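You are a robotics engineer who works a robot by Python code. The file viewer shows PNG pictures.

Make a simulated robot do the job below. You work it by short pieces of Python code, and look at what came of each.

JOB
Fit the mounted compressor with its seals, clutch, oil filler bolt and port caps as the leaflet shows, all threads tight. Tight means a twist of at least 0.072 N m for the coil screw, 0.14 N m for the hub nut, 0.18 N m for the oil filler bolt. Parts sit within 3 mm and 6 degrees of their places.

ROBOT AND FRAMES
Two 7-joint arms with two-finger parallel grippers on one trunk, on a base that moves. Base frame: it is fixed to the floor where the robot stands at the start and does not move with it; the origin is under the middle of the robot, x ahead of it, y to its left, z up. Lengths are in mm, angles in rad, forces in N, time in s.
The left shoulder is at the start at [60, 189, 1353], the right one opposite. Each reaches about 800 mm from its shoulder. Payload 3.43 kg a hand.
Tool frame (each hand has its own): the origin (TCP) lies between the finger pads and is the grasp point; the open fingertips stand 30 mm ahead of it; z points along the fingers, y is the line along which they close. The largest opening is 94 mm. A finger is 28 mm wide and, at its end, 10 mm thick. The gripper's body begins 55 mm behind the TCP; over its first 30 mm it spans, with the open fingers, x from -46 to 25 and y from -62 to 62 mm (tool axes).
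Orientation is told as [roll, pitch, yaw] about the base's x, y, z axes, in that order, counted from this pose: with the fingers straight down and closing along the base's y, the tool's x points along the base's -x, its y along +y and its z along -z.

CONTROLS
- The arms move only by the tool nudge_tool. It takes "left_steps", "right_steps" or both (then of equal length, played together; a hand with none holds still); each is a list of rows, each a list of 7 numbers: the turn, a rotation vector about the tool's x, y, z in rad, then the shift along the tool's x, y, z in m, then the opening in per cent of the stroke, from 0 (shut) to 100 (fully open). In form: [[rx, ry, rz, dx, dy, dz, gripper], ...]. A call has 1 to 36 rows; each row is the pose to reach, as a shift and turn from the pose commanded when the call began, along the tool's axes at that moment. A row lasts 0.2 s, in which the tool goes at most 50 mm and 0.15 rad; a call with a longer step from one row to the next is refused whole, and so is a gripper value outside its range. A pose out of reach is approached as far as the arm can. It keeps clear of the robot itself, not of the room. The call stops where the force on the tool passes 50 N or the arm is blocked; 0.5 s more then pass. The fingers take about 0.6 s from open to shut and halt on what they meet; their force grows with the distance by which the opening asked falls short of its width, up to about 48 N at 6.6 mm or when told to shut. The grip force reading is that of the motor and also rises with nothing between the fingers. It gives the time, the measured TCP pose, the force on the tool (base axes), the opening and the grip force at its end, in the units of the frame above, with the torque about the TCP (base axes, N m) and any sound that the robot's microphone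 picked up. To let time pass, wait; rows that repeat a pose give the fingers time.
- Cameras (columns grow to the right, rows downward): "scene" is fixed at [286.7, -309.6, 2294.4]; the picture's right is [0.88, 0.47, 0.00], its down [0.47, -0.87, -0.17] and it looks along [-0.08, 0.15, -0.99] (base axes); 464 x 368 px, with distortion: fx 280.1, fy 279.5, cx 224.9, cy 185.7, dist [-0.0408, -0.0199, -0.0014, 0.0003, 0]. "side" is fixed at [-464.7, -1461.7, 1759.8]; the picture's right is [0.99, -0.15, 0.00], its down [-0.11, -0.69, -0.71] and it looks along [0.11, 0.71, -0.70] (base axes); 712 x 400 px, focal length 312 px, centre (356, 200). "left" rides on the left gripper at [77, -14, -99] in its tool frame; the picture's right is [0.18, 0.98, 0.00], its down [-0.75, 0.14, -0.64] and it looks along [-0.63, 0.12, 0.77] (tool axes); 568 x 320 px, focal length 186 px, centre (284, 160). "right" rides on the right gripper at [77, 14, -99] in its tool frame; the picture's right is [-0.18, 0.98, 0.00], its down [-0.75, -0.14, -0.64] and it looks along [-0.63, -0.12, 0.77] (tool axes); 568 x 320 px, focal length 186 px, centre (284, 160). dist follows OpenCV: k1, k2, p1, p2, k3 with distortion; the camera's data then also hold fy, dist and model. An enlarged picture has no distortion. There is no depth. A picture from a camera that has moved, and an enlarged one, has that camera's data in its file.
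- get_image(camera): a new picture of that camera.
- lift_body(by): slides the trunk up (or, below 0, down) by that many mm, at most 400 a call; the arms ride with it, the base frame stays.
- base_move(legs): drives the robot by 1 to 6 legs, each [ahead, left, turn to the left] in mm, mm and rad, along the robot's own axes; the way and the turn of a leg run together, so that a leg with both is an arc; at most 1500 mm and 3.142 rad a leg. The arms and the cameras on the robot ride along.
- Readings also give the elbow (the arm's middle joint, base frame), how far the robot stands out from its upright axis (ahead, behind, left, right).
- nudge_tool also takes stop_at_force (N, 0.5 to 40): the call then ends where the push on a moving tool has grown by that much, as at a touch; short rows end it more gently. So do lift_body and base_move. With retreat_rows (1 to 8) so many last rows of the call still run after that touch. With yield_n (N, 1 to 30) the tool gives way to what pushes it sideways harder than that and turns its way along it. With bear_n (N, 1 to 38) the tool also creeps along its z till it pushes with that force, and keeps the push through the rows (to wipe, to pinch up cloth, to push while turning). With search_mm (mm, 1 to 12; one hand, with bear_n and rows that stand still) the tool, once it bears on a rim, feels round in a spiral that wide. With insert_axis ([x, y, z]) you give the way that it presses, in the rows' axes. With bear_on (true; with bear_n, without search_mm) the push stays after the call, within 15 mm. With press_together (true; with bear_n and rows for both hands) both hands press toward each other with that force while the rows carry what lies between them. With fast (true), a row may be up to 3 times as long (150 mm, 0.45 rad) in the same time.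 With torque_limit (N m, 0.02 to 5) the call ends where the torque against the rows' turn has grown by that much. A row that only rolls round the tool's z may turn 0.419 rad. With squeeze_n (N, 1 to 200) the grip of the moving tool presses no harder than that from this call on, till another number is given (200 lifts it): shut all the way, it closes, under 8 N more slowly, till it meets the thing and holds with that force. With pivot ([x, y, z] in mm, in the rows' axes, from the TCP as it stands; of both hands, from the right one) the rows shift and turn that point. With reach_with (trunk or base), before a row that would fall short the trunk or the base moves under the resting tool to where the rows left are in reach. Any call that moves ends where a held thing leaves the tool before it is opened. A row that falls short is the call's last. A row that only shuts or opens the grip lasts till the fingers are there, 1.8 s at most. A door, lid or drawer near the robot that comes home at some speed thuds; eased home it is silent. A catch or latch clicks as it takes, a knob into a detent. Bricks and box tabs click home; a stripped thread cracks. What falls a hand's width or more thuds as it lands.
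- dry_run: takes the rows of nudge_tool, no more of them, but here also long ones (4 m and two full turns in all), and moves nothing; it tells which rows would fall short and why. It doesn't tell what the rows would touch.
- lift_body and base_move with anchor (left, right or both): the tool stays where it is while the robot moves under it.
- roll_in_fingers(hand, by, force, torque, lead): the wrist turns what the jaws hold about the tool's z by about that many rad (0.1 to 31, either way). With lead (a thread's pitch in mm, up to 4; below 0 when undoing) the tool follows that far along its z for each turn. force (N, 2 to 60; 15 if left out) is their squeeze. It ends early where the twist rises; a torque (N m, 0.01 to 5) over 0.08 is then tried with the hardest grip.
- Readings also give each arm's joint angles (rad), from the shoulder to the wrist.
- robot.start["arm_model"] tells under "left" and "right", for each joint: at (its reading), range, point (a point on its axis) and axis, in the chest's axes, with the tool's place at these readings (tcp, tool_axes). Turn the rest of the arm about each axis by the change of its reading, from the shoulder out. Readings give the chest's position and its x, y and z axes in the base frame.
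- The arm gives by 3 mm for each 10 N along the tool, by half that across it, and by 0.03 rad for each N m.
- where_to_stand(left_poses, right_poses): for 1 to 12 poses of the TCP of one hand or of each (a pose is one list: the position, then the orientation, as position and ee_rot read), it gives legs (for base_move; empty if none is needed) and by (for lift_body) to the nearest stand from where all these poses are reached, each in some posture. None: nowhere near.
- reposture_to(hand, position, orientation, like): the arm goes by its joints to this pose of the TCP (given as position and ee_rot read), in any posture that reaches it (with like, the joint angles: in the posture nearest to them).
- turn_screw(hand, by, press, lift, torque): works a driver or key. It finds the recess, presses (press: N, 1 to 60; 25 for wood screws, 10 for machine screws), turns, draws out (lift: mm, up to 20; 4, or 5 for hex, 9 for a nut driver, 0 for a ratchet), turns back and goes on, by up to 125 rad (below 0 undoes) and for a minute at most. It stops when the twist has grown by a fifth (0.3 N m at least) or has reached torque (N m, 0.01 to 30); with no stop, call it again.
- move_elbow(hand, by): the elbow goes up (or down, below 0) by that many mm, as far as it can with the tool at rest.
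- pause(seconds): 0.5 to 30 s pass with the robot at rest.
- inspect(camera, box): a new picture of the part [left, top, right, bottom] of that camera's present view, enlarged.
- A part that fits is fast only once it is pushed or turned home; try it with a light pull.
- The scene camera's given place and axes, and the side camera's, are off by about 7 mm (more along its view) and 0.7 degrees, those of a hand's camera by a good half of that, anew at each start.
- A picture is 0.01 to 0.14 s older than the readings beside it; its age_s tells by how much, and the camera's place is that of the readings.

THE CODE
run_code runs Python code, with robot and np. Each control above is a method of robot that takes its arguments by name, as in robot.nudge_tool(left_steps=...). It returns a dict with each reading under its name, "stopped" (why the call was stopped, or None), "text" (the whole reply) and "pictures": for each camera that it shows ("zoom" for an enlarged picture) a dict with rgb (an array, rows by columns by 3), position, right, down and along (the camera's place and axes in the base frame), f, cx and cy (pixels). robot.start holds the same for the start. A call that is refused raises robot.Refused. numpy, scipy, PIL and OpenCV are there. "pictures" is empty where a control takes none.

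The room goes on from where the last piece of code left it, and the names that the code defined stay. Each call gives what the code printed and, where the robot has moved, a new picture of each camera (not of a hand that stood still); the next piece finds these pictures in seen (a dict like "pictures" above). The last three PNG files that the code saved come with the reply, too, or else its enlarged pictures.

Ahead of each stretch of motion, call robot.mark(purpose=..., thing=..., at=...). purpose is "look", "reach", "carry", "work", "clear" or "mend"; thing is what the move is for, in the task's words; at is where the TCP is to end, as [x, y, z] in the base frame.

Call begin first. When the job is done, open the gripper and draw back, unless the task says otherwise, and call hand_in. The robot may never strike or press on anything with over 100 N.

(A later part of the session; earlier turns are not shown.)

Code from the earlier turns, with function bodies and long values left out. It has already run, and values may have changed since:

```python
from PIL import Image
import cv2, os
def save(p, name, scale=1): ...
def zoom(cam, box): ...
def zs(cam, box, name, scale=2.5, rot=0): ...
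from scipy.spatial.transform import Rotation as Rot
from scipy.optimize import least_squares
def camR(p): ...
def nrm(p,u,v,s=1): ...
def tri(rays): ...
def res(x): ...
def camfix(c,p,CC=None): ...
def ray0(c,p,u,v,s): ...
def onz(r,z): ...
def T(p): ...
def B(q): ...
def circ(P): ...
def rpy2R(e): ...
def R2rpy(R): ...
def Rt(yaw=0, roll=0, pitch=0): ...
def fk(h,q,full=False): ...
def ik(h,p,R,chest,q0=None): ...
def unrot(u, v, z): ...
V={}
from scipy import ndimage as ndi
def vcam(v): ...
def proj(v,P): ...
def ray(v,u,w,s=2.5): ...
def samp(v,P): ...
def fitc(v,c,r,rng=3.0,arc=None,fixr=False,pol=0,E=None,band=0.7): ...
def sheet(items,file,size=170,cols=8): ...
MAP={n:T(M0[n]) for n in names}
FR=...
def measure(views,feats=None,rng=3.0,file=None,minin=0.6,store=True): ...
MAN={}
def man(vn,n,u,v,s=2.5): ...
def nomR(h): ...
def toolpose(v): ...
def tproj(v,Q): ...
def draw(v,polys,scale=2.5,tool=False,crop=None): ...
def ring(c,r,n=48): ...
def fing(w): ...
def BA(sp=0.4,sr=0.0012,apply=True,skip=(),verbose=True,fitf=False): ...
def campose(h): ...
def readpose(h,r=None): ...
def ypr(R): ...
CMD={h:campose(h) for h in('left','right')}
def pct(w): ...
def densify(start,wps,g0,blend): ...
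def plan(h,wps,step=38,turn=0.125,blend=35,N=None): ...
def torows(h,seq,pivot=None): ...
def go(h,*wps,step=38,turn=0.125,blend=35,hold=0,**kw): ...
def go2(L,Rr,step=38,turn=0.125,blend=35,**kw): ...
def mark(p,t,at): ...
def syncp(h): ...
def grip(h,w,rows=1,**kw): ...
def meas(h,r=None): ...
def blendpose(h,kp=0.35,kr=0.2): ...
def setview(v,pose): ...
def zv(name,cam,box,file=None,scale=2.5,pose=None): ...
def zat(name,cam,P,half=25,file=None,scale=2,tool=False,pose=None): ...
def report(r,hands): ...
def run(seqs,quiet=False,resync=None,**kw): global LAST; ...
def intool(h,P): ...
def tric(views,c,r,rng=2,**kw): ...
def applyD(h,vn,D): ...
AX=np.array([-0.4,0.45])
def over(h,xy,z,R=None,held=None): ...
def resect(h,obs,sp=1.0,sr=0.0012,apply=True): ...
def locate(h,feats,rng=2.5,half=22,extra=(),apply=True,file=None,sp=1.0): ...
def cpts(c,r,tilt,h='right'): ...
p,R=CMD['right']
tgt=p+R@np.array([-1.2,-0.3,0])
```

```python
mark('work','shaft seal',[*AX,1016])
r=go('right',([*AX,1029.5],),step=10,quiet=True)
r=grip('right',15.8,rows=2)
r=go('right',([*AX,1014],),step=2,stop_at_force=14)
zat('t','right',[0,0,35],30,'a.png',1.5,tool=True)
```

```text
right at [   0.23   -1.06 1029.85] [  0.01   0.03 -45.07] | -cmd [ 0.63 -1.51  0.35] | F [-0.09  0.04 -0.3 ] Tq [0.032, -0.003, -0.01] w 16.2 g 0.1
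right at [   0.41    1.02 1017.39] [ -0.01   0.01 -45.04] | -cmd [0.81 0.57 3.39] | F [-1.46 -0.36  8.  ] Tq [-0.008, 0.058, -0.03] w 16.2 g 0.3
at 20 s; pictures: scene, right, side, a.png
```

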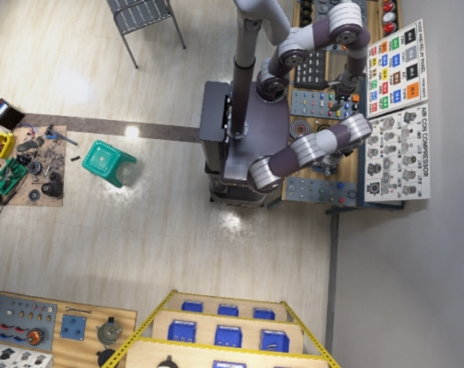

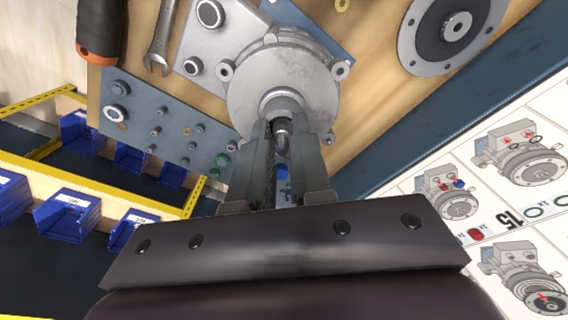

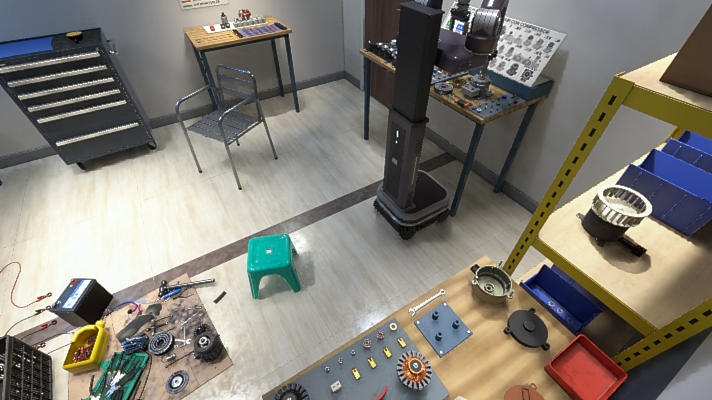

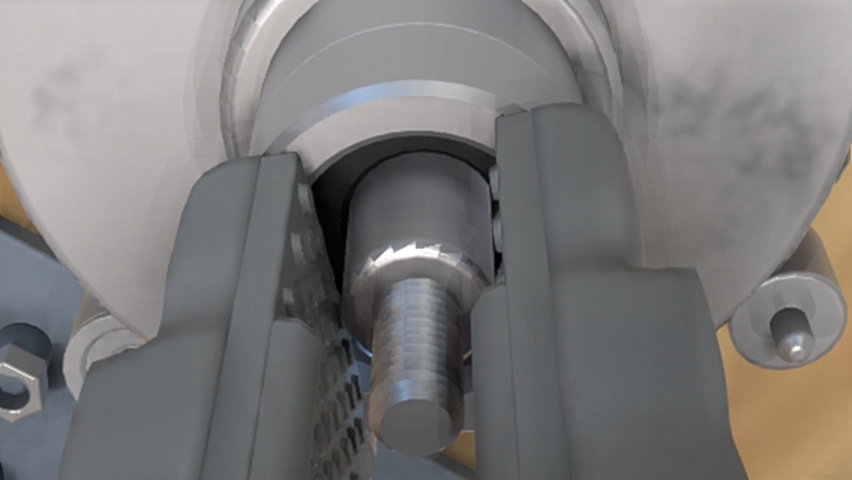

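```python
pc=CMD['right']
CMD['right']=(pc[0]+[0,0,2.5],pc[1]);locate('right',['b1','b2','pS','pD','shim2','hub'])
zat('R7','right',[0,0,35],27,tool=True)
for z in (981,982,983,984):
    f=fitc('R7',[*AX,z],8.05,1.2,arc=[105,165],fixr=True);print(z,f['c'],f['inl'])
print('bore rim',[fitc('R7',[*AX,z],13.0,1.2,arc=[105,165],fixr=True,pol=1)['c'] for z in(986,987)])
im=draw('R7',[ring([*AX,982.5],8.05)[13:25],ring([*AX,982.5],7.3)[13:25]],scale=3)[100:600,600:1200];Image.fromarray(np.clip((im/255.)**0.6*255,0,255).astype(np.uint8)).save('b.png')
CMD['right']=pc
F=MAP['felt']
mark('reach','felt ring',[F[0],F[1],897])
r=go('right',([*AX,1062],None,pct(22)),([-70,-80,1062],Rt(-35),pct(33)),([F[0],F[1],990],Rt(-20)),([F[0],F[1],925],Rt(-20)),blend=40)
blendpose('right',0.5)
zat('R8a','right',F,34,'a.png',2)
```

```text
['_b1', '_b2', '_pS', '_pD', '_shim2', '_hub'] resect [ 0.43 -0.16  0.45] [-0.1   0.14  0.01] n 6 res 1.3 -> [   0.03    0.29 1016.95]
981 [ -0.49   0.92 981.  ] 0.95
982 [ -0.72   1.41 982.  ] 1.0
983 [ -0.99   1.86 983.  ] 1.0
984 [ -1.71  -0.52 984.  ] 0.65
bore rim [array([ -0.88,   0.47, 986.  ]), array([ -1.12,   0.9 , 987.  ])]
right at [-170.92 -168.5   926.65] [ -0.06   0.27 -19.95] | -cmd [0.01 0.22 1.65] | F [-0.2  -0.46  0.  ] Tq [-0.034, -0.029, -0.01] w 32.0 g 0.1
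at 24 s; pictures: scene, right, side, b.png, a.png
```

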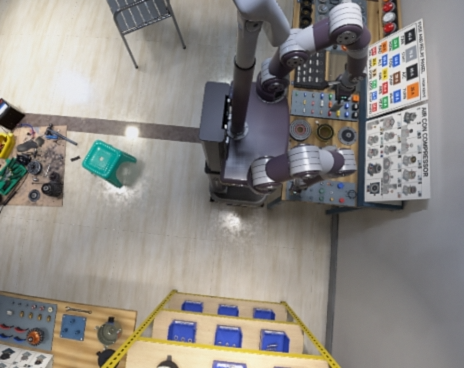

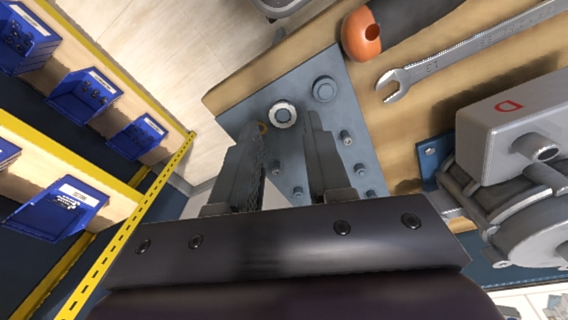

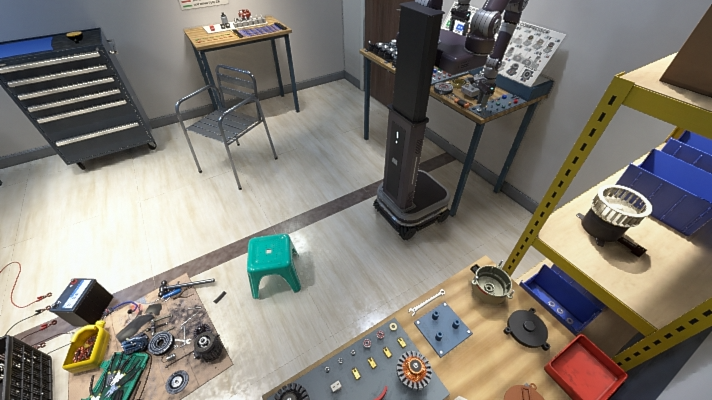

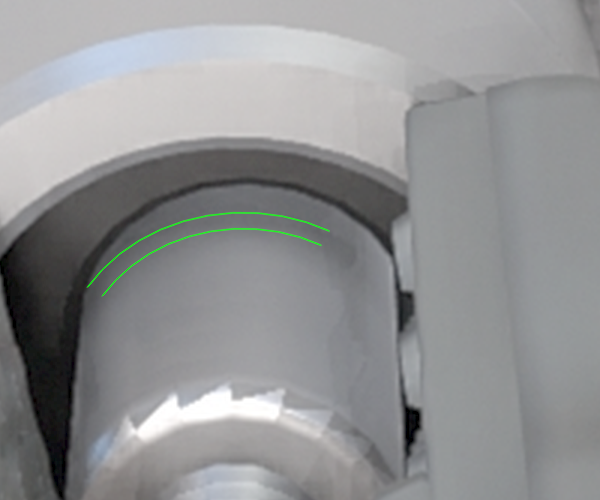

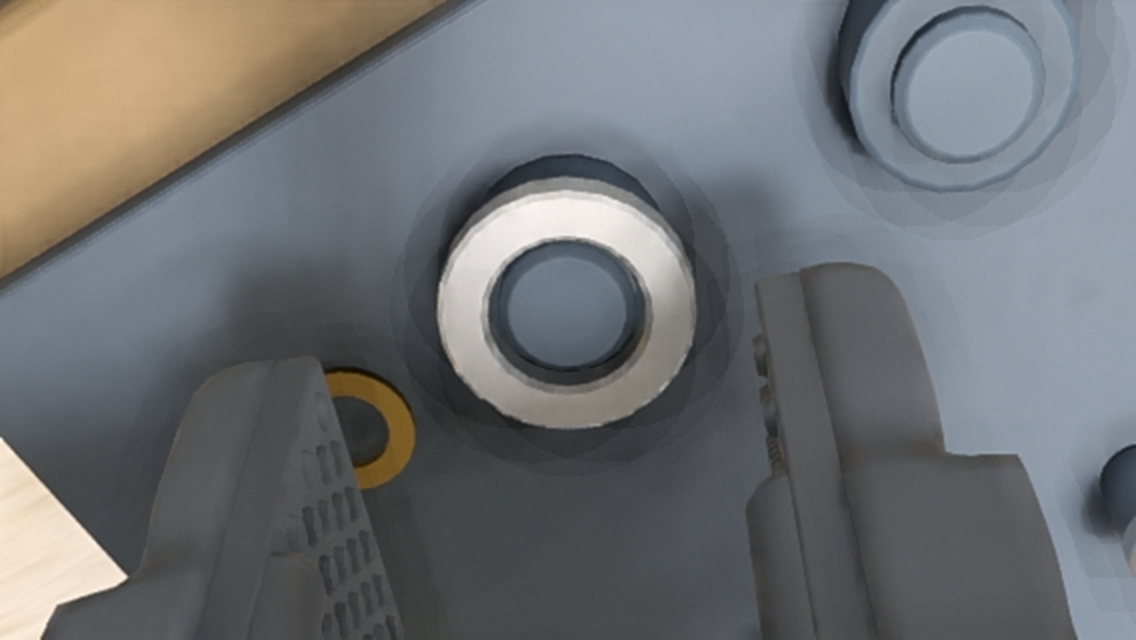

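```python
f=fitc('R8a',F,11.8,2,arc=[-110,70],pol=-1);print(f['c'],f['r'],f['inl'])
c=f['c']
for dz in(2,3,4):
    g=fitc('R8a',c-[0,0,dz],11.8,1.2,arc=[120,200],fixr=True,pol=-1);print(dz,g['c'],g['inl'])
g=fitc('R8a',MAP['shim1'],6.85,2,arc=[-20,130],fixr=True);print('shim1',g['c'],MAP['shim1'])
zv('R8b','right',[300,0,568,150]);zv('R8c','right',[310,110,400,200])
mark('reach','felt ring',[c[0],c[1],895.5])
r=go('right',([c[0],c[1],c[2]-3.6+30],None,pct(30)),step=20)
r=grip('right',0,squeeze_n=15)
zat('R9','right',[0,0,30],27,'a.png',1.5,tool=True)
f=fitc('R9',c,11.8,2,arc=[-65,25,115,205],pol=-1);print(f['c'],f['r'],f['inl'],intool('right',f['c']))
f=fitc('R9',c,7.9,2,pol=1);print(f['c'],f['r'],f['inl'],intool('right',f['c']))
```

```text
[-171.3  -168.55  868.95] 11.882168404407834 1.0
2 [-170.79 -168.96  866.95] 1.0
3 [-170.43 -169.2   865.95] 1.0
4 [-170.09 -169.44  864.95] 1.0
shim1 [-166.05 -198.24  856.51] [-165.88 -198.38  856.51]
right at [-171.06 -169.41  895.79] [ -0.31   0.32 -19.98] | -cmd [ 0.24 -0.86  0.44] | F [-0.47  0.42  0.4 ] Tq [0.015, -0.017, -0.04] w 30.6 g 0.0
right at [-170.77 -168.77  895.13] [ -0.35   0.07 -20.  ] | -cmd [ 0.54 -0.22 -0.21] | F [ 0.9  -0.71  2.7 ] Tq [-0.073, -0.045, 0.0] w 21.7 g 13.1
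[-171.19 -168.69  868.95] 11.963420421195584 0.9166666666666666 [-0.18 -0.09 26.4 ]
[-170.76 -168.71  868.95] 7.823922135531757 0.8 [-0.59  0.04 26.4 ]
at 26 s; pictures: scene, right, side, a.png
```

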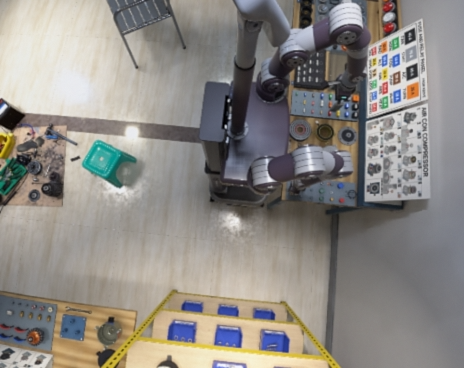

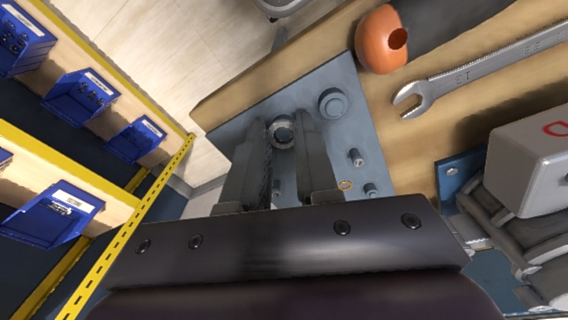

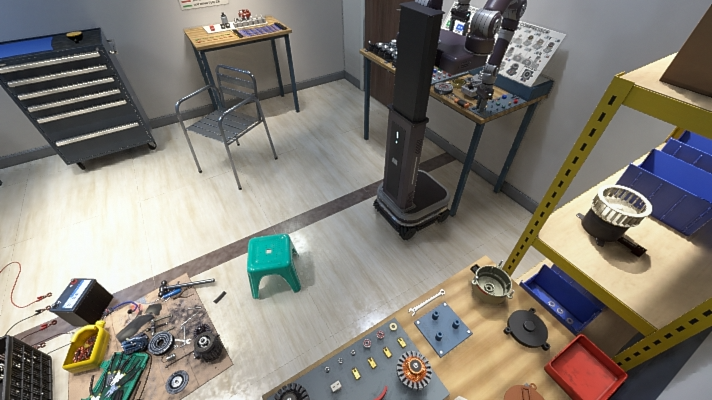

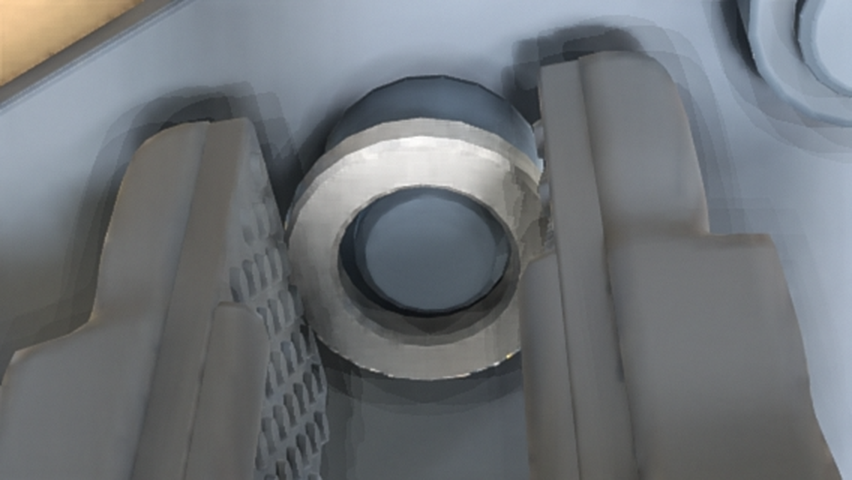

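```python
HELD=np.array([-0.25,-0.05,26.4])
p=CMD['right'][0];Rp=Rt(-20)
mark('carry','felt ring',over('right',AX,1017,Rp))
r=go('right',([p[0],p[1],1000],),([-100,-100,1066],),(over('right',AX,1066,Rp),Rp),(over('right',AX,1028,Rp),Rp),blend=25)
blendpose('right',0.4)
def locA(h='right',extra=(),**kw): return locate(h,['b1','b2','b3','pS','pD','shim2','hub','oil','cu','wash'],extra=extra,**kw)
locA(file='b.png')
zat('R10','right',[0,0,30],27,'a.png',2,tool=True)
c=CMD['right'][0]+CMD['right'][1]@HELD
f=fitc('R10',c,11.9,1.5,arc=[-65,-40,0,25],pol=-1,fixr=True);print('ring',c,f['c'],f['r'],f['inl'],intool('right',f['c']))
f=fitc('R10',[*AX,1011.4],3.0,1.5);print('stud',f['c'],f['r'],f['inl'])
```

```text
right at [  -1.69   -0.16 1026.7 ] [ -0.4    0.07 -20.03] | -cmd [-1.08 -0.74 -1.3 ] | F [-0.11  0.26 -0.3 ] Tq [0.052, 0.021, -0.02] w 21.7 g 12.5
['_b1', '_b2', '_pD', '_shim2', '_hub', '_oil', '_cu', '_wash'] resect [ 0.3  -0.22  0.08] [-0.16  0.04 -0.05] n 8 res 1.3 -> [  -0.75    0.07 1027.56]
ring [  -0.57   -0.17 1001.16] [  -0.39   -0.48 1001.16] 11.899977590075197 0.625 [-0.53 -0.28 26.4 ]
stud [  -0.1   -0.1 1011.4] 3.0684188781336377 0.75
at 30 s; pictures: scene, right, side, b.png, a.png
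```

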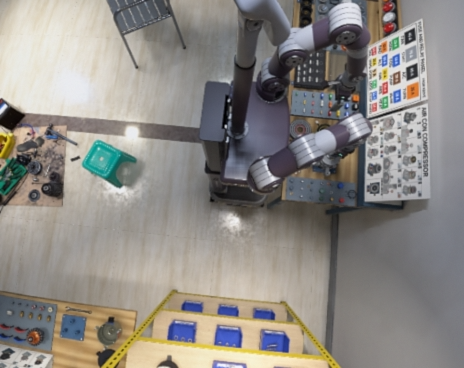

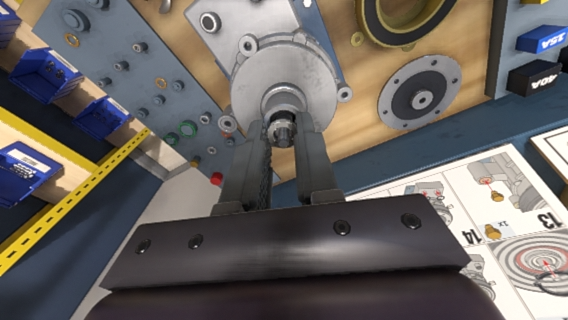

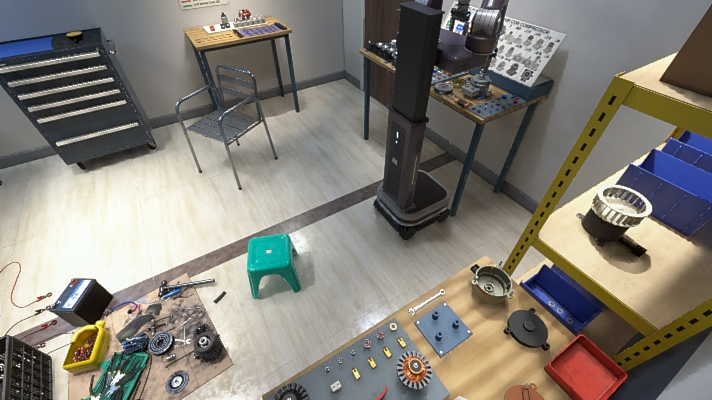

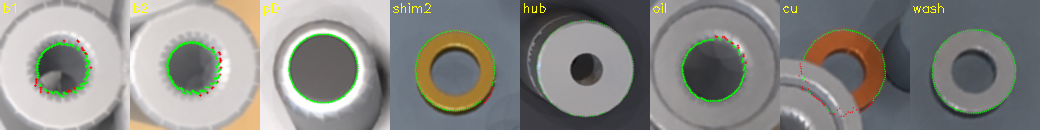

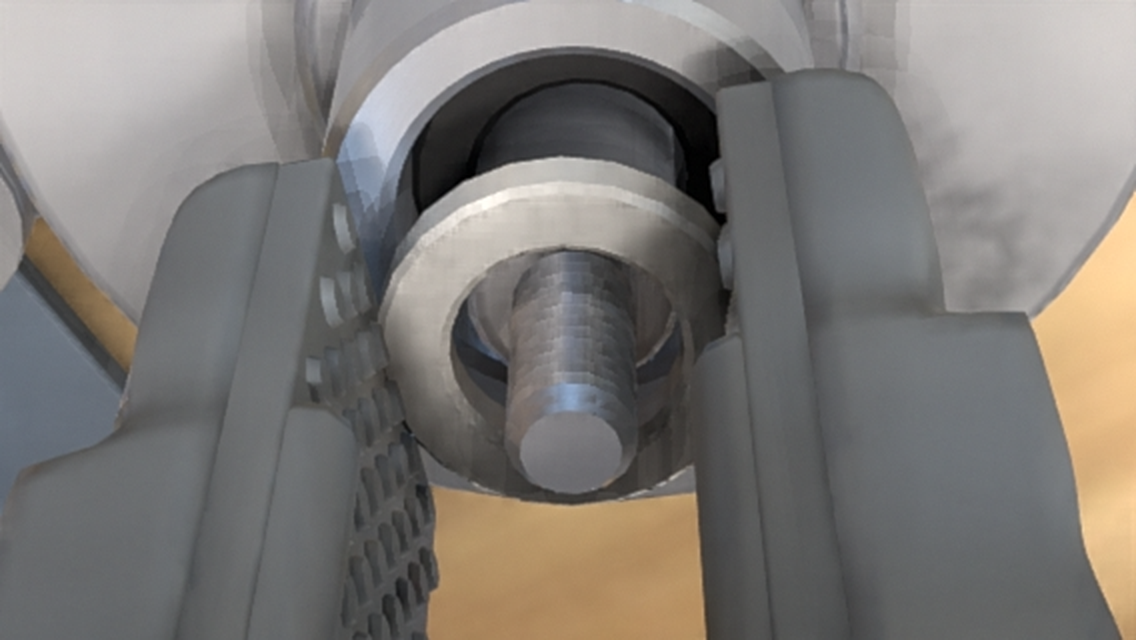

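```python
p=CMD['right'][0]+[0.35,0.3,0]
r=go('right',([p[0],p[1],1026.5],),([p[0],p[1],1017.3],),step=2.2,blend=0.3,stop_at_force=4)
zat('t','right',[0,0,33],27,'a.png',1.5,tool=True)
if not r['stopped']:
    r=grip('right',29,rows=2)
    zat('R11','right',[0,0,33],27,'b.png',2,tool=True)
```

```text
right at [  -1.03    0.14 1023.38] [ -0.34   0.07 -20.05] | -cmd [-0.63 -0.22  6.08] | F [-0.37 -0.61 -0.9 ] Tq [0.02, 0.046, -0.01] w 21.7 g 12.2
NOTE stopped in row 4 (right hand): the force on the tool changed by as much as was asked; the commanded pose now lies on the row's line, as far along as the tool got ["stopped in row 4 (right hand): the force on the tool changed by as much as was asked; the commanded pose now lies on the row's line, as far along as the tool got"]
at 31 s; pictures: scene, right, side, a.png
```

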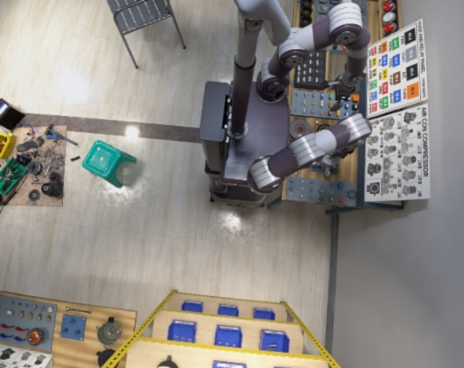

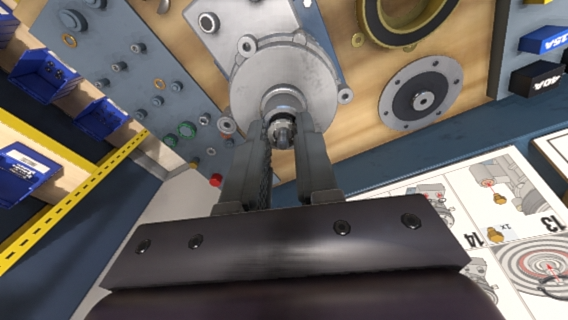

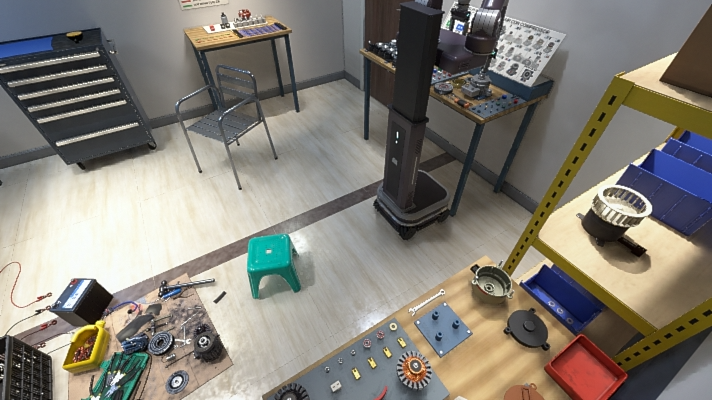

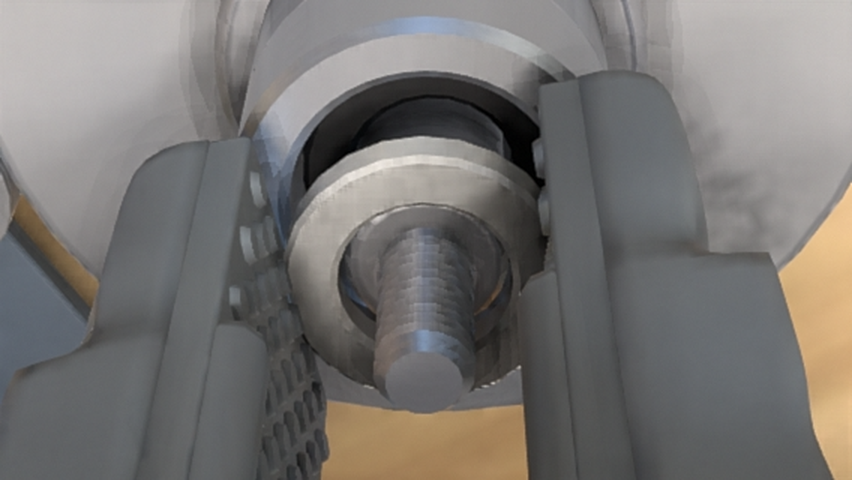

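```python
locA();zat('R12','right',[0,0,30],27,'a.png',2.5,tool=True)
def fitring(vn,h,circles,x0,sz=1.0,st=0.5,band=0.5,show=None):
    """circles: (radius, depth below top along tool z, arcs in the tool's xy (deg), polarity); x = x,y,z in tool, tilt about x, about y"""
    v=V[vn];p,R=toolpose(v);x=np.array(x0,float);x0=x.copy();g=v['rgb'].astype(np.float32)
    def pts(x,r,dz,a): 
        Rr=Rot.from_rotvec([x[3],x[4],0]).as_matrix();r=np.asarray(r)
        return p+(np.stack([r*np.cos(a),r*np.sin(a),dz+0*r*a],-1)@Rr.T+x[:3])@R.T
    for it in range(3):
        E=[]
        for r,dz,arc,pol in circles:
            a=np.radians(np.concatenate([np.arange(a0,a1,4.) for a0,a1 in np.reshape(arc,(-1,2))]));d=np.arange(-band,band+.01,.04)
            im,uv=samp(v,pts(x,r+d[:,None],dz,a[None,:]));im=ndi.gaussian_filter(im,(1.5,0.7,0));gr=np.gradient(im,axis=0)
            gr=np.linalg.norm(gr,axis=-1) if pol==0 else pol*gr.mean(-1);j=gr.argmax(0);ok=(j>0)&(j<len(d)-1)
            E.append((r,dz,uv[j,np.arange(len(a))][ok]))
        def f(x):
            Rr=R@Rot.from_rotvec([x[3],x[4],0]).as_matrix();o,Rc=vcam(v);out=[]
            for r,dz,uv in E:
                c=p+R@x[:3]+Rr[:,2]*dz;d=np.c_[(uv-[v['cx'],v['cy']])/v['f'],np.ones(len(uv))]@Rc.T
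                q=o+d*(((c-o)@Rr[:,2])/(d@Rr[:,2]))[:,None];out+=list((np.linalg.norm(q-c,axis=1)-r)/0.15)
            return np.r_[out,(x[2]-x0[2])/sz*4,(x[3:]-x0[3:])/np.asarray(st)*4]
        s=least_squares(f,x,loss='cauchy');x=s.x
    if show:
        im=draw(v,[pts(x,r+np.zeros(49),dz,np.linspace(0,2*np.pi,49)) for r,dz,_,_ in circles],2.5)
        for r,dz,uv in E:
            for u in (uv+.5)*2.5-.5: cv2.circle(im,(int(u[0]),int(u[1])),2,(255,0,0),-1)
        Image.fromarray(im[:,350:1070]).save(show)
    print('ring in tool',x[:3],'tilt',np.degrees(x[3:]),'rms',(0.15*np.sqrt(np.mean(np.minimum(s.fun[:-3]**2,9)))).round(3))
    return x
x=fitring('R12','right',[(7.9,0,[-75,75],1),(11.3,0,[-55,55],0),(11.9,0.5,[205,245,125,155],0)],[-0.5,-0.2,26.2,0,0.1],st=[0.02,0.3],show='b.png')
f=fitc('R12',[*AX,1011.4],3.05,1.5);print('stud',f['c'],intool('right',f['c']),f['r'],f['inl'],'AX',intool('right',[*AX,994]))
```

```text
['_b1', '_b2', '_pD', '_shim2', '_hub', '_oil', '_cu', '_wash'] resect [0.56 0.26 0.83] [ 0.04 -0.02 -0.  ] n 8 res 0.7 -> [  -0.48    0.4  1024.21]
ring in tool [-0.27 -0.23 26.3 ] tilt [-0.07  0.19] rms 0.193
stud [  -0.09   -0.03 1011.4 ] [-0.52 -0.2  12.81] 3.004413872814608 0.7916666666666666 AX [-0.09  0.23 30.21]
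at 31 s; pictures: a.png, b.png
```

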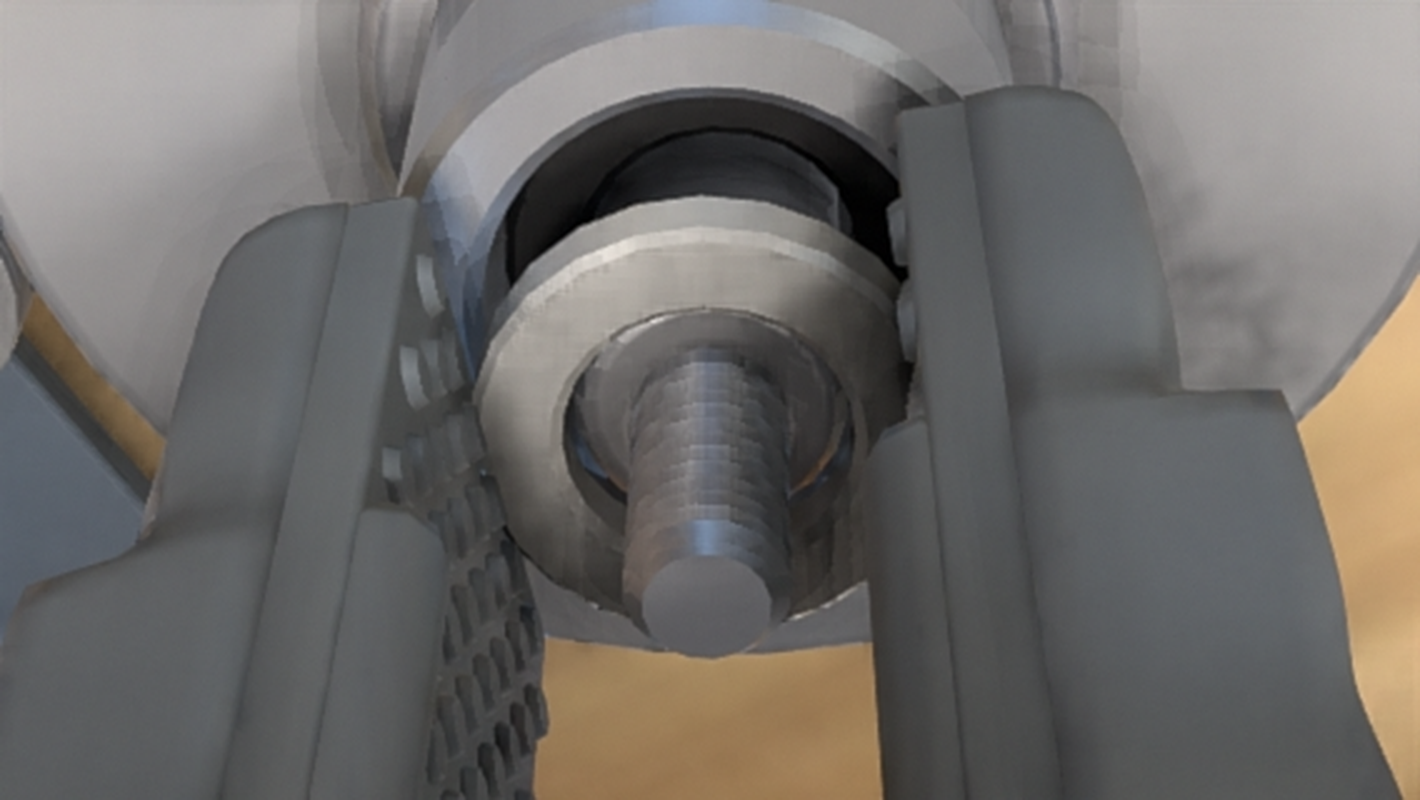

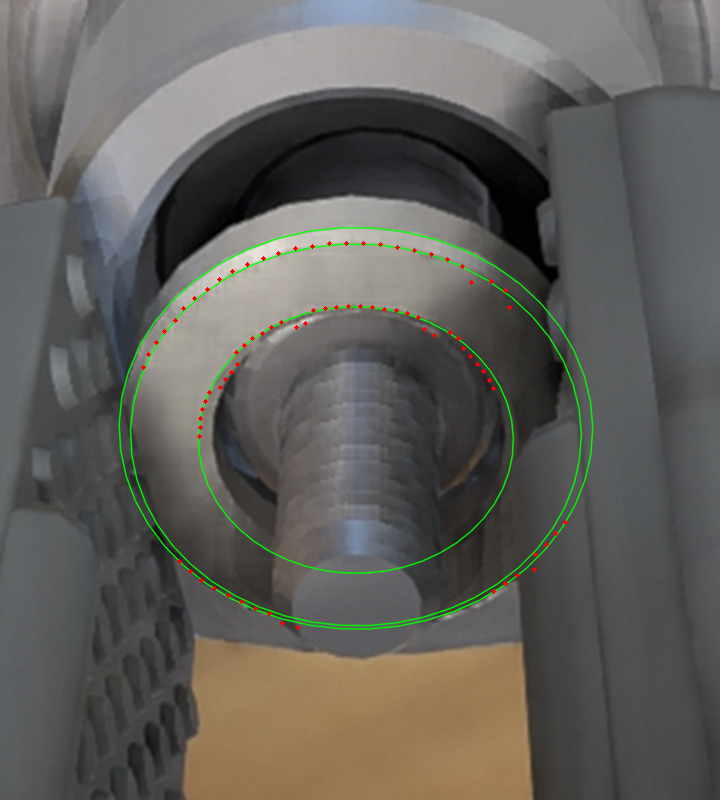

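```python
p,R=CMD['right'];q=p+R@np.array([0.1,0.3,0])
r=run({'right':[(q,R,0.)]*7},bear_n=3.5)
print([l for l in r['text'].split('\n') if 'mean' in l or 'force' in l])
zat('t','right',[0,0,33],27,'a.png',1.5,tool=True)
```

```text
right at [  -1.01   -0.18 1017.42] [ -0.33   0.04 -20.05] | -cmd [-0.54 -0.9  -6.79] | F [-0.68 -0.58  0.2 ] Tq [0.009, -0.004, 0.02] w 21.7 g 12.2
['left_ft_force: [0.0, -0.6, 0.3]', 'left_mean force: [-0.02, 0.12, -0.09]', 'left_grip_force: 0.1', 'right_ft_force: [-0.4, -0.8, 0.2]', 'right_mean force: [-0.42, -0.05, 0.06]', 'right_grip_force: 12.2']
at 33 s; pictures: scene, right, side, a.png
```

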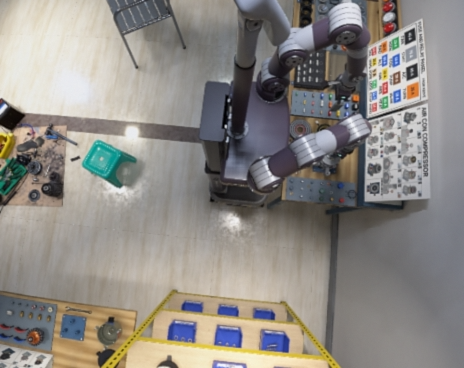

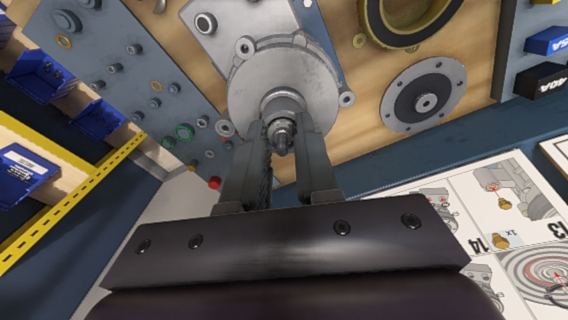

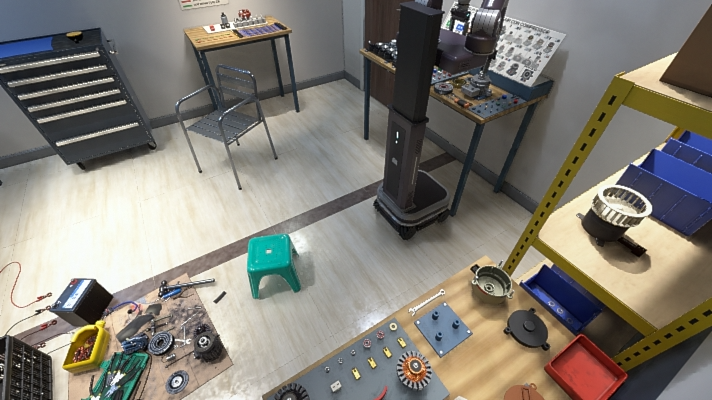

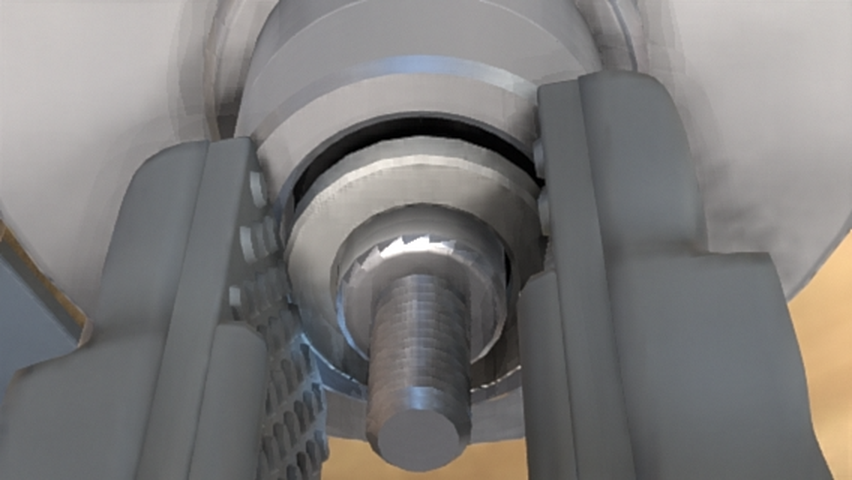

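```python
locA()
r=grip('right',29,rows=2)
zat('R13','right',[0,0,33],27,'a.png',2,tool=True)
zat('L13','left',[0,0,990],27,'b.png',1.5)
```

```text
['_b1', '_b2', '_pD', '_shim2', '_hub', '_oil', '_wash'] resect [ 0.63  0.93 -0.28] [ 0.05 -0.02 -0.01] n 7 res 1.0 -> [  -0.37    0.75 1017.14]
right at [  -0.81    0.08 1016.72] [ -0.38   0.12 -19.97] | -cmd [-0.44 -0.67 -0.41] | F [-1.87 -1.6   2.8 ] Tq [-0.01, -0.05, -0.02] w 28.9 g 0.0
at 34 s; pictures: scene, right, side, a.png, b.png
```

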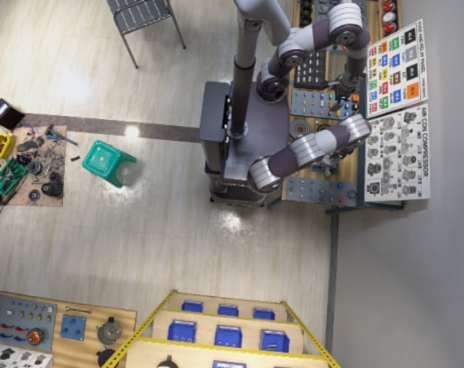

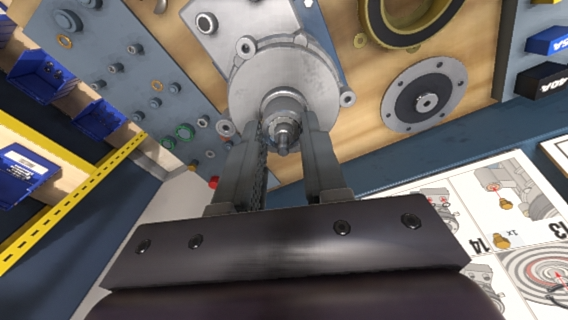

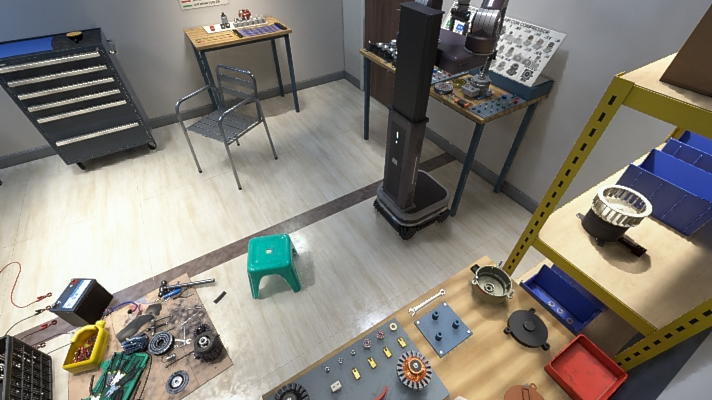

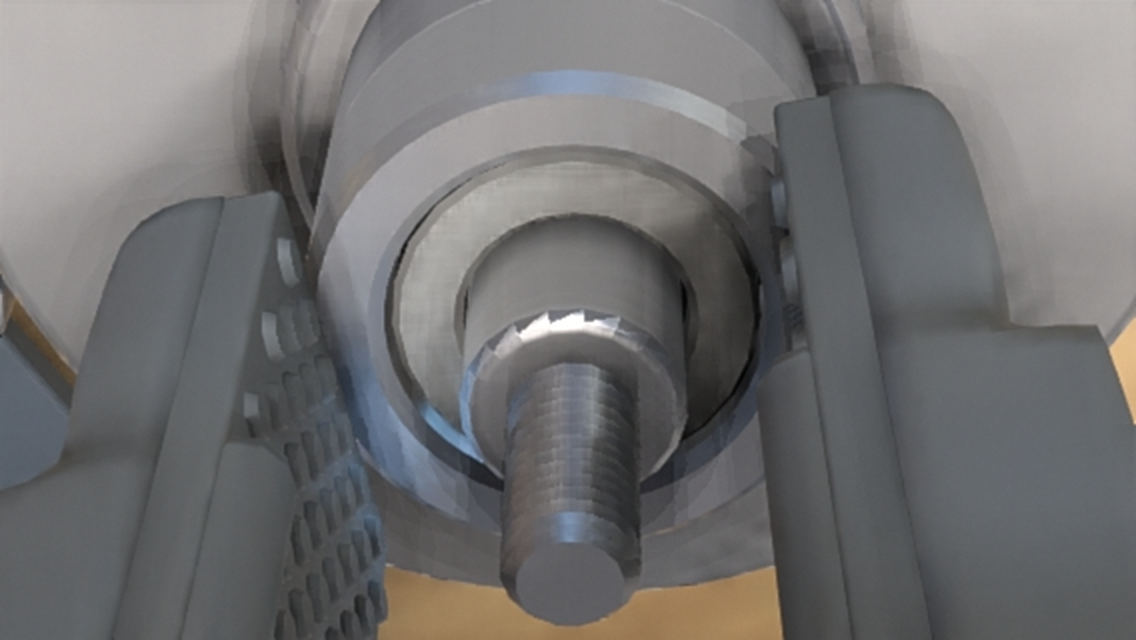

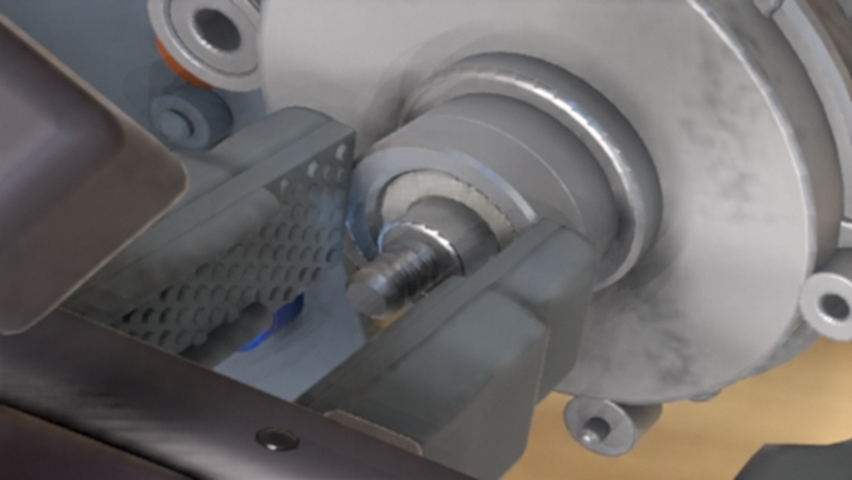

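```python
for vn in('L1c','S0b','R1d'):
    for z in (876,878):
        a=fitc(vn,[-10.8,150.3,z],46.3,2.5,pol=1);b=fitc(vn,[-10.8,150.3,z],34,2.5,pol=-1);print(vn,z,a['c'],round(a['r'],2),round(a['inl'],2),b['c'],round(b['r'],2),round(b['inl'],2))
print(MAP['ear1'],MAP['ear3'],MAP['s1'],MAP['s2'],MAP['s3'])
CMD['left']=meas('left');print(CMD['left'][0],ypr(CMD['left'][1]))
S=MAP['s1']
mark('reach','coil',[-10.5,189,894])
r=go2([([-20,192,1060],Rt(0),pct(50)),([-10.5,189,990],Rt(0),pct(34)),([-10.5,189,935],Rt(0))],
      [([-0.4,0.7,1062],Rt(-20),pct(29)),([-70,-75,1062],Rt(-10),pct(18)),([S[0]-9,S[1],1000],Rt(0),pct(16)),([S[0]-9,S[1],925],Rt(0))],blend=35)
blendpose('left',0.5,0.4);blendpose('right',0.5)
zv('L14a','left',[90,0,420,186],'a.png',2.5);zat('R14a','right',S,27,'b.png',2)
```

```text
L1c 876 [ -9.9  151.17 876.  ] 46.11 0.81 [ -9.87 151.14 876.  ] 34.73 0.72
L1c 878 [-10.58 151.33 878.  ] 45.9 0.83 [-10.51 151.28 878.  ] 34.57 0.72
S0b 876 [ -9.68 151.38 876.  ] 46.4 0.89 [ -9.7  151.38 876.  ] 34.62 0.92
S0b 878 [-10.36 150.58 878.  ] 46.32 0.89 [-10.34 150.58 878.  ] 34.58 0.88
R1d 876 [-11.08 150.39 876.  ] 46.34 0.96 [-11.06 150.33 876.  ] 34.59 0.98
R1d 878 [-11.78 149.22 878.  ] 46.12 0.96 [-11.75 149.16 878.  ] 34.43 0.98
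[-66.53 150.96 851.87] [  9.07  97.97 850.95] [-117.79 -128.55  870.17] [-117.5  -168.16  870.05] [-117.61 -208.52  870.22]
[ -72.13  195.31 1178.57] [-0.02  0.08 -0.3 ]
left at [-11.71 188.15 936.29] [-0.14  0.06  0.15] | -cmd [-1.21 -0.85  1.29] | F [-0.67 -0.04  0.  ] Tq [-0.011, 0.026, -0.01] w 33.7 g 0.0
right at [-125.28 -128.93  924.18] [ 0.05 -0.09  0.03] | -cmd [ 1.51 -0.38 -0.82] | F [ 0.09  0.72 -0.1 ] Tq [-0.016, -0.037, 0.01] w 16.5 g 0.2
at 37 s; pictures: scene, right, left, side, a.png, b.png
```

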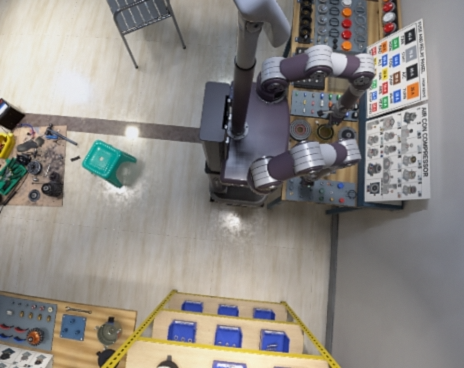

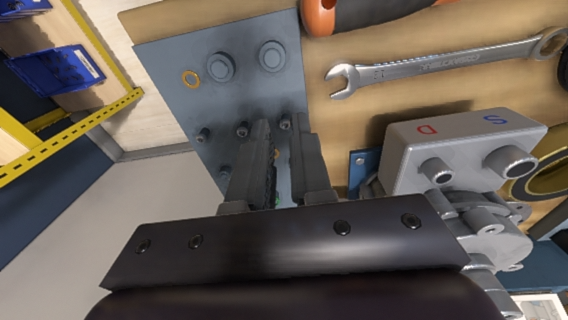

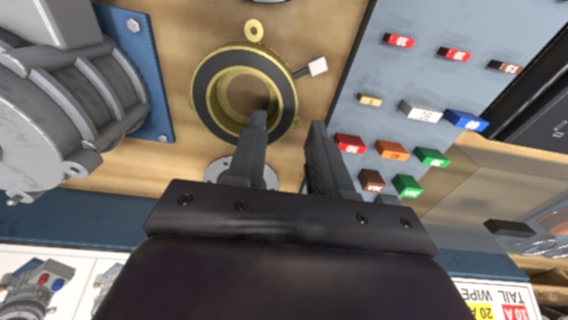

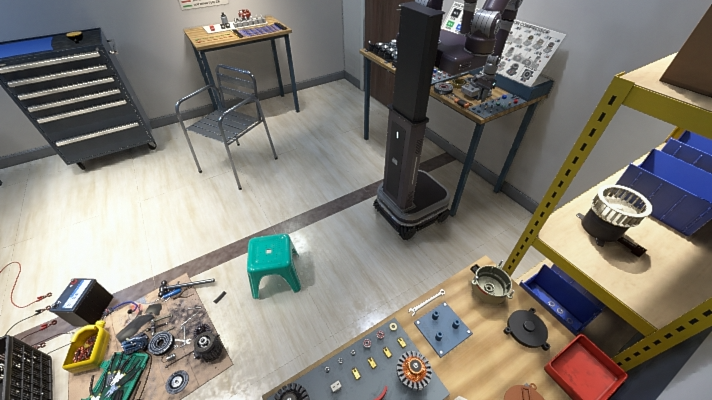

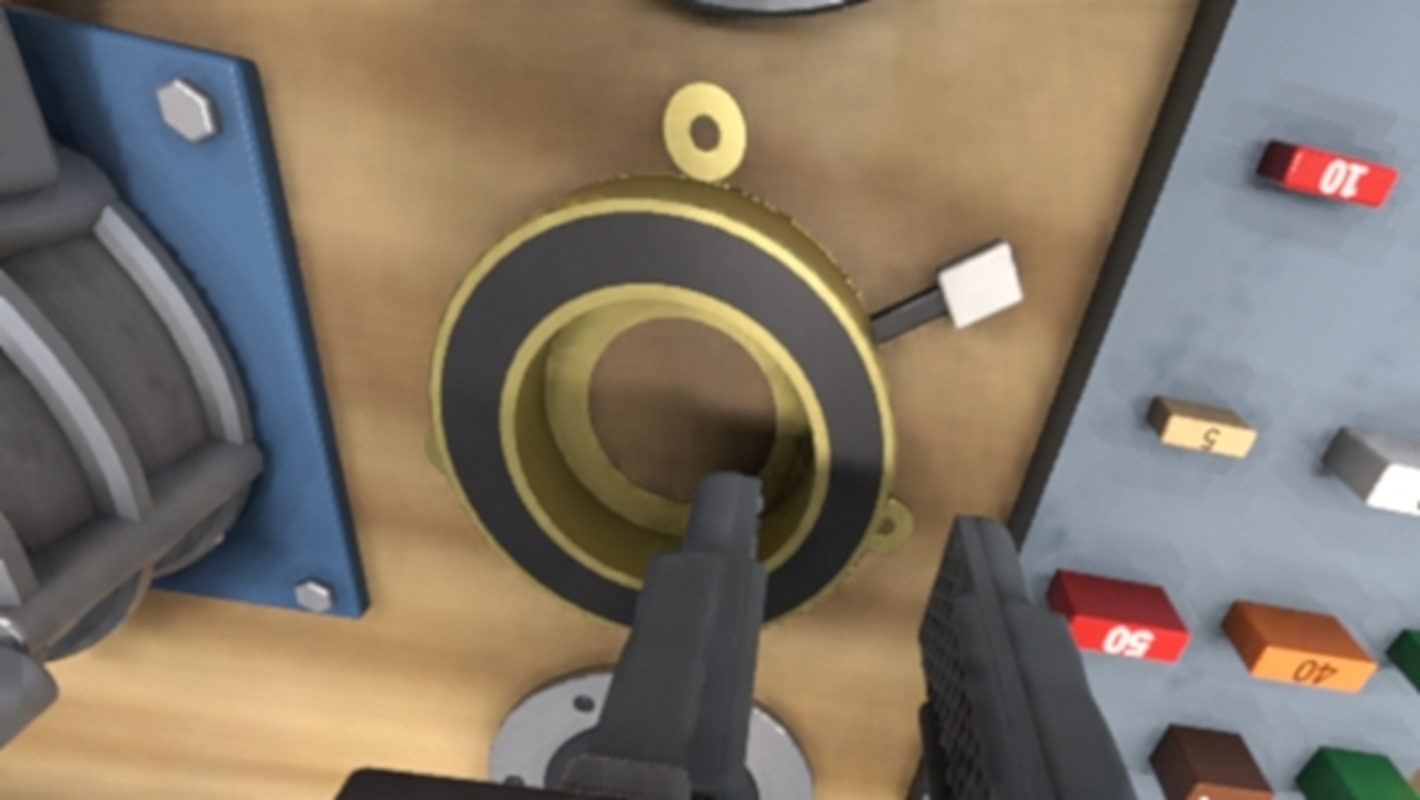

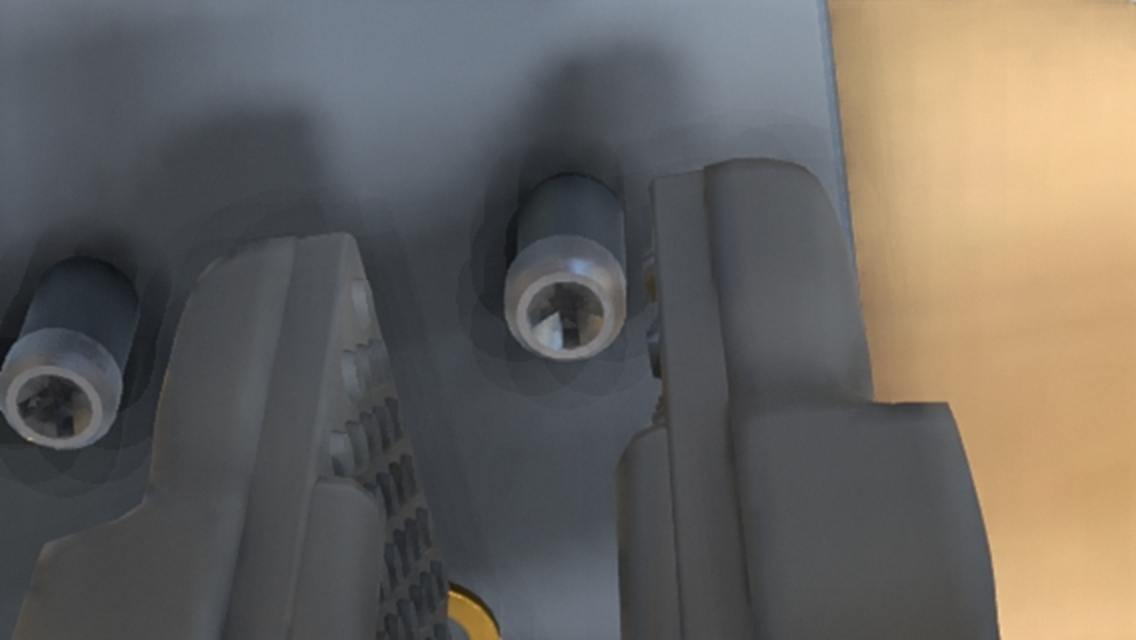

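```python
FR['coil']=(46.2,1);MAP['coil']=np.array([-10.7,150.8,877.3]);FR['coilin']=(34.55,-1);MAP['coilin']=MAP['coil'].copy()
for k in list(MAN):
    if k[1] in('coil',): MAN.pop(k)
zat('L14b','left',MAP['ear1'],27);zat('L14c','left',MAP['coil'],60);zat('R14b','right',MAP['shim1'],27);zat('R14c','right',MAP['pD'],27);zat('R14d','right',MAP['pS'],27)
it=measure(['L1c','S0b','R1d','R0a','L0a','L14c'],['coil','coilin'],rng=3,minin=0.55)
it+=measure(['L14b'],['ear1'])+measure(['R14b'],['shim1'])+measure(['R14c'],['pD'])+measure(['R14d'],['pS'])
sheet(it,'a.png',130,11)
man('R14a','s1',566,316,2);man('R14a','s2',54,406,2)
s,ob,e,D=BA(0.6,0.0015)
for n in ['coil','coilin','ear1','ear3','s1','s2','s3','b1','b2','b3','pin','shaft']: print(n,MAP[n])
applyD('left','L14b',D);applyD('right','R14a',D)
for k in('L14a','L14b','L14c'): setview(V[k],CMD['left'])
c=MAP['coil'];d=MAP['ear1']-c;print('ear1 angle',np.degrees(np.arctan2(d[1],d[0])),np.hypot(*d[:2]));d=MAP['ear3']-c;print('ear3',np.degrees(np.arctan2(d[1],d[0])),np.hypot(*d[:2]))
cc,dd=circ([MAP[n] for n in('b1','b2','b3','pin')]);print(cc,dd,[np.degrees(np.arctan2(*(MAP[n][:2]-cc)[::-1])).round(2) for n in('b1','b2','b3','pin')])
for r_,pol in((31.9,1),(48.3,-1)): f=fitc('L14c',c,r_,1,pol=pol,arc=[200,350] if r_<40 else [270,350]);print(f['c'],f['r'],f['inl'])
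f=fitc('L14b',MAP['ear1'],2.7,1,pol=1);print(f['c'],f['r'])
f=fitc('L14c',[c[0],c[1],852],21.5,1.5,pol=1,arc=[90,330]);print(f['c'],f['r'])
```

```text
cost 77.2 n 208 rms mm 0.104 finger [-0.24  0.53 -0.03] f% [-0.  0.  0.  0.]
left [-3.38  0.74 -2.39] [0.   0.42 0.11] sd [0.29 0.36 0.87]
right [ 1.07 -2.76  8.46] [-0.1  -0.04  0.05] sd [0.24 0.33 0.8 ]
coil [-10.22 150.74 875.39]
coilin [-10.18 150.75 875.3 ]
ear1 [-66.6  150.96 850.97]
ear3 [  8.88  97.85 850.32]
s1 [-118.11 -129.16  869.94]
s2 [-117.99 -168.95  870.42]
s3 [-117.87 -208.64  869.87]
b1 [-57.13   0.73 948.48]
b2 [ 18.84  53.76 948.65]
b3 [ 18.61 -52.62 948.49]
pin [ 55.81   0.24 954.94]
shaft [  -0.28    0.12 1010.86]
pose fix [0.34 0.1  0.93]
pose fix [ 0.38 -0.77 -0.77]
ear1 angle 179.78154017151832 56.37941869133897
ear3 -70.14526150727204 56.228684524717735
[-0.64  0.61] 113.07384172224243 [np.float64(179.88), np.float64(69.88), np.float64(-70.12), np.float64(-0.37)]
[-10.4  150.84 875.39] 31.813085806248967 1.0
[-11.03 151.39 875.39] 48.58307069140443 0.7307692307692307
[-66.59 150.99 850.97] 3.0336675310615195
[-10.53 150.81 852.  ] 22.136890222904675
at 37 s; pictures: a.png
```

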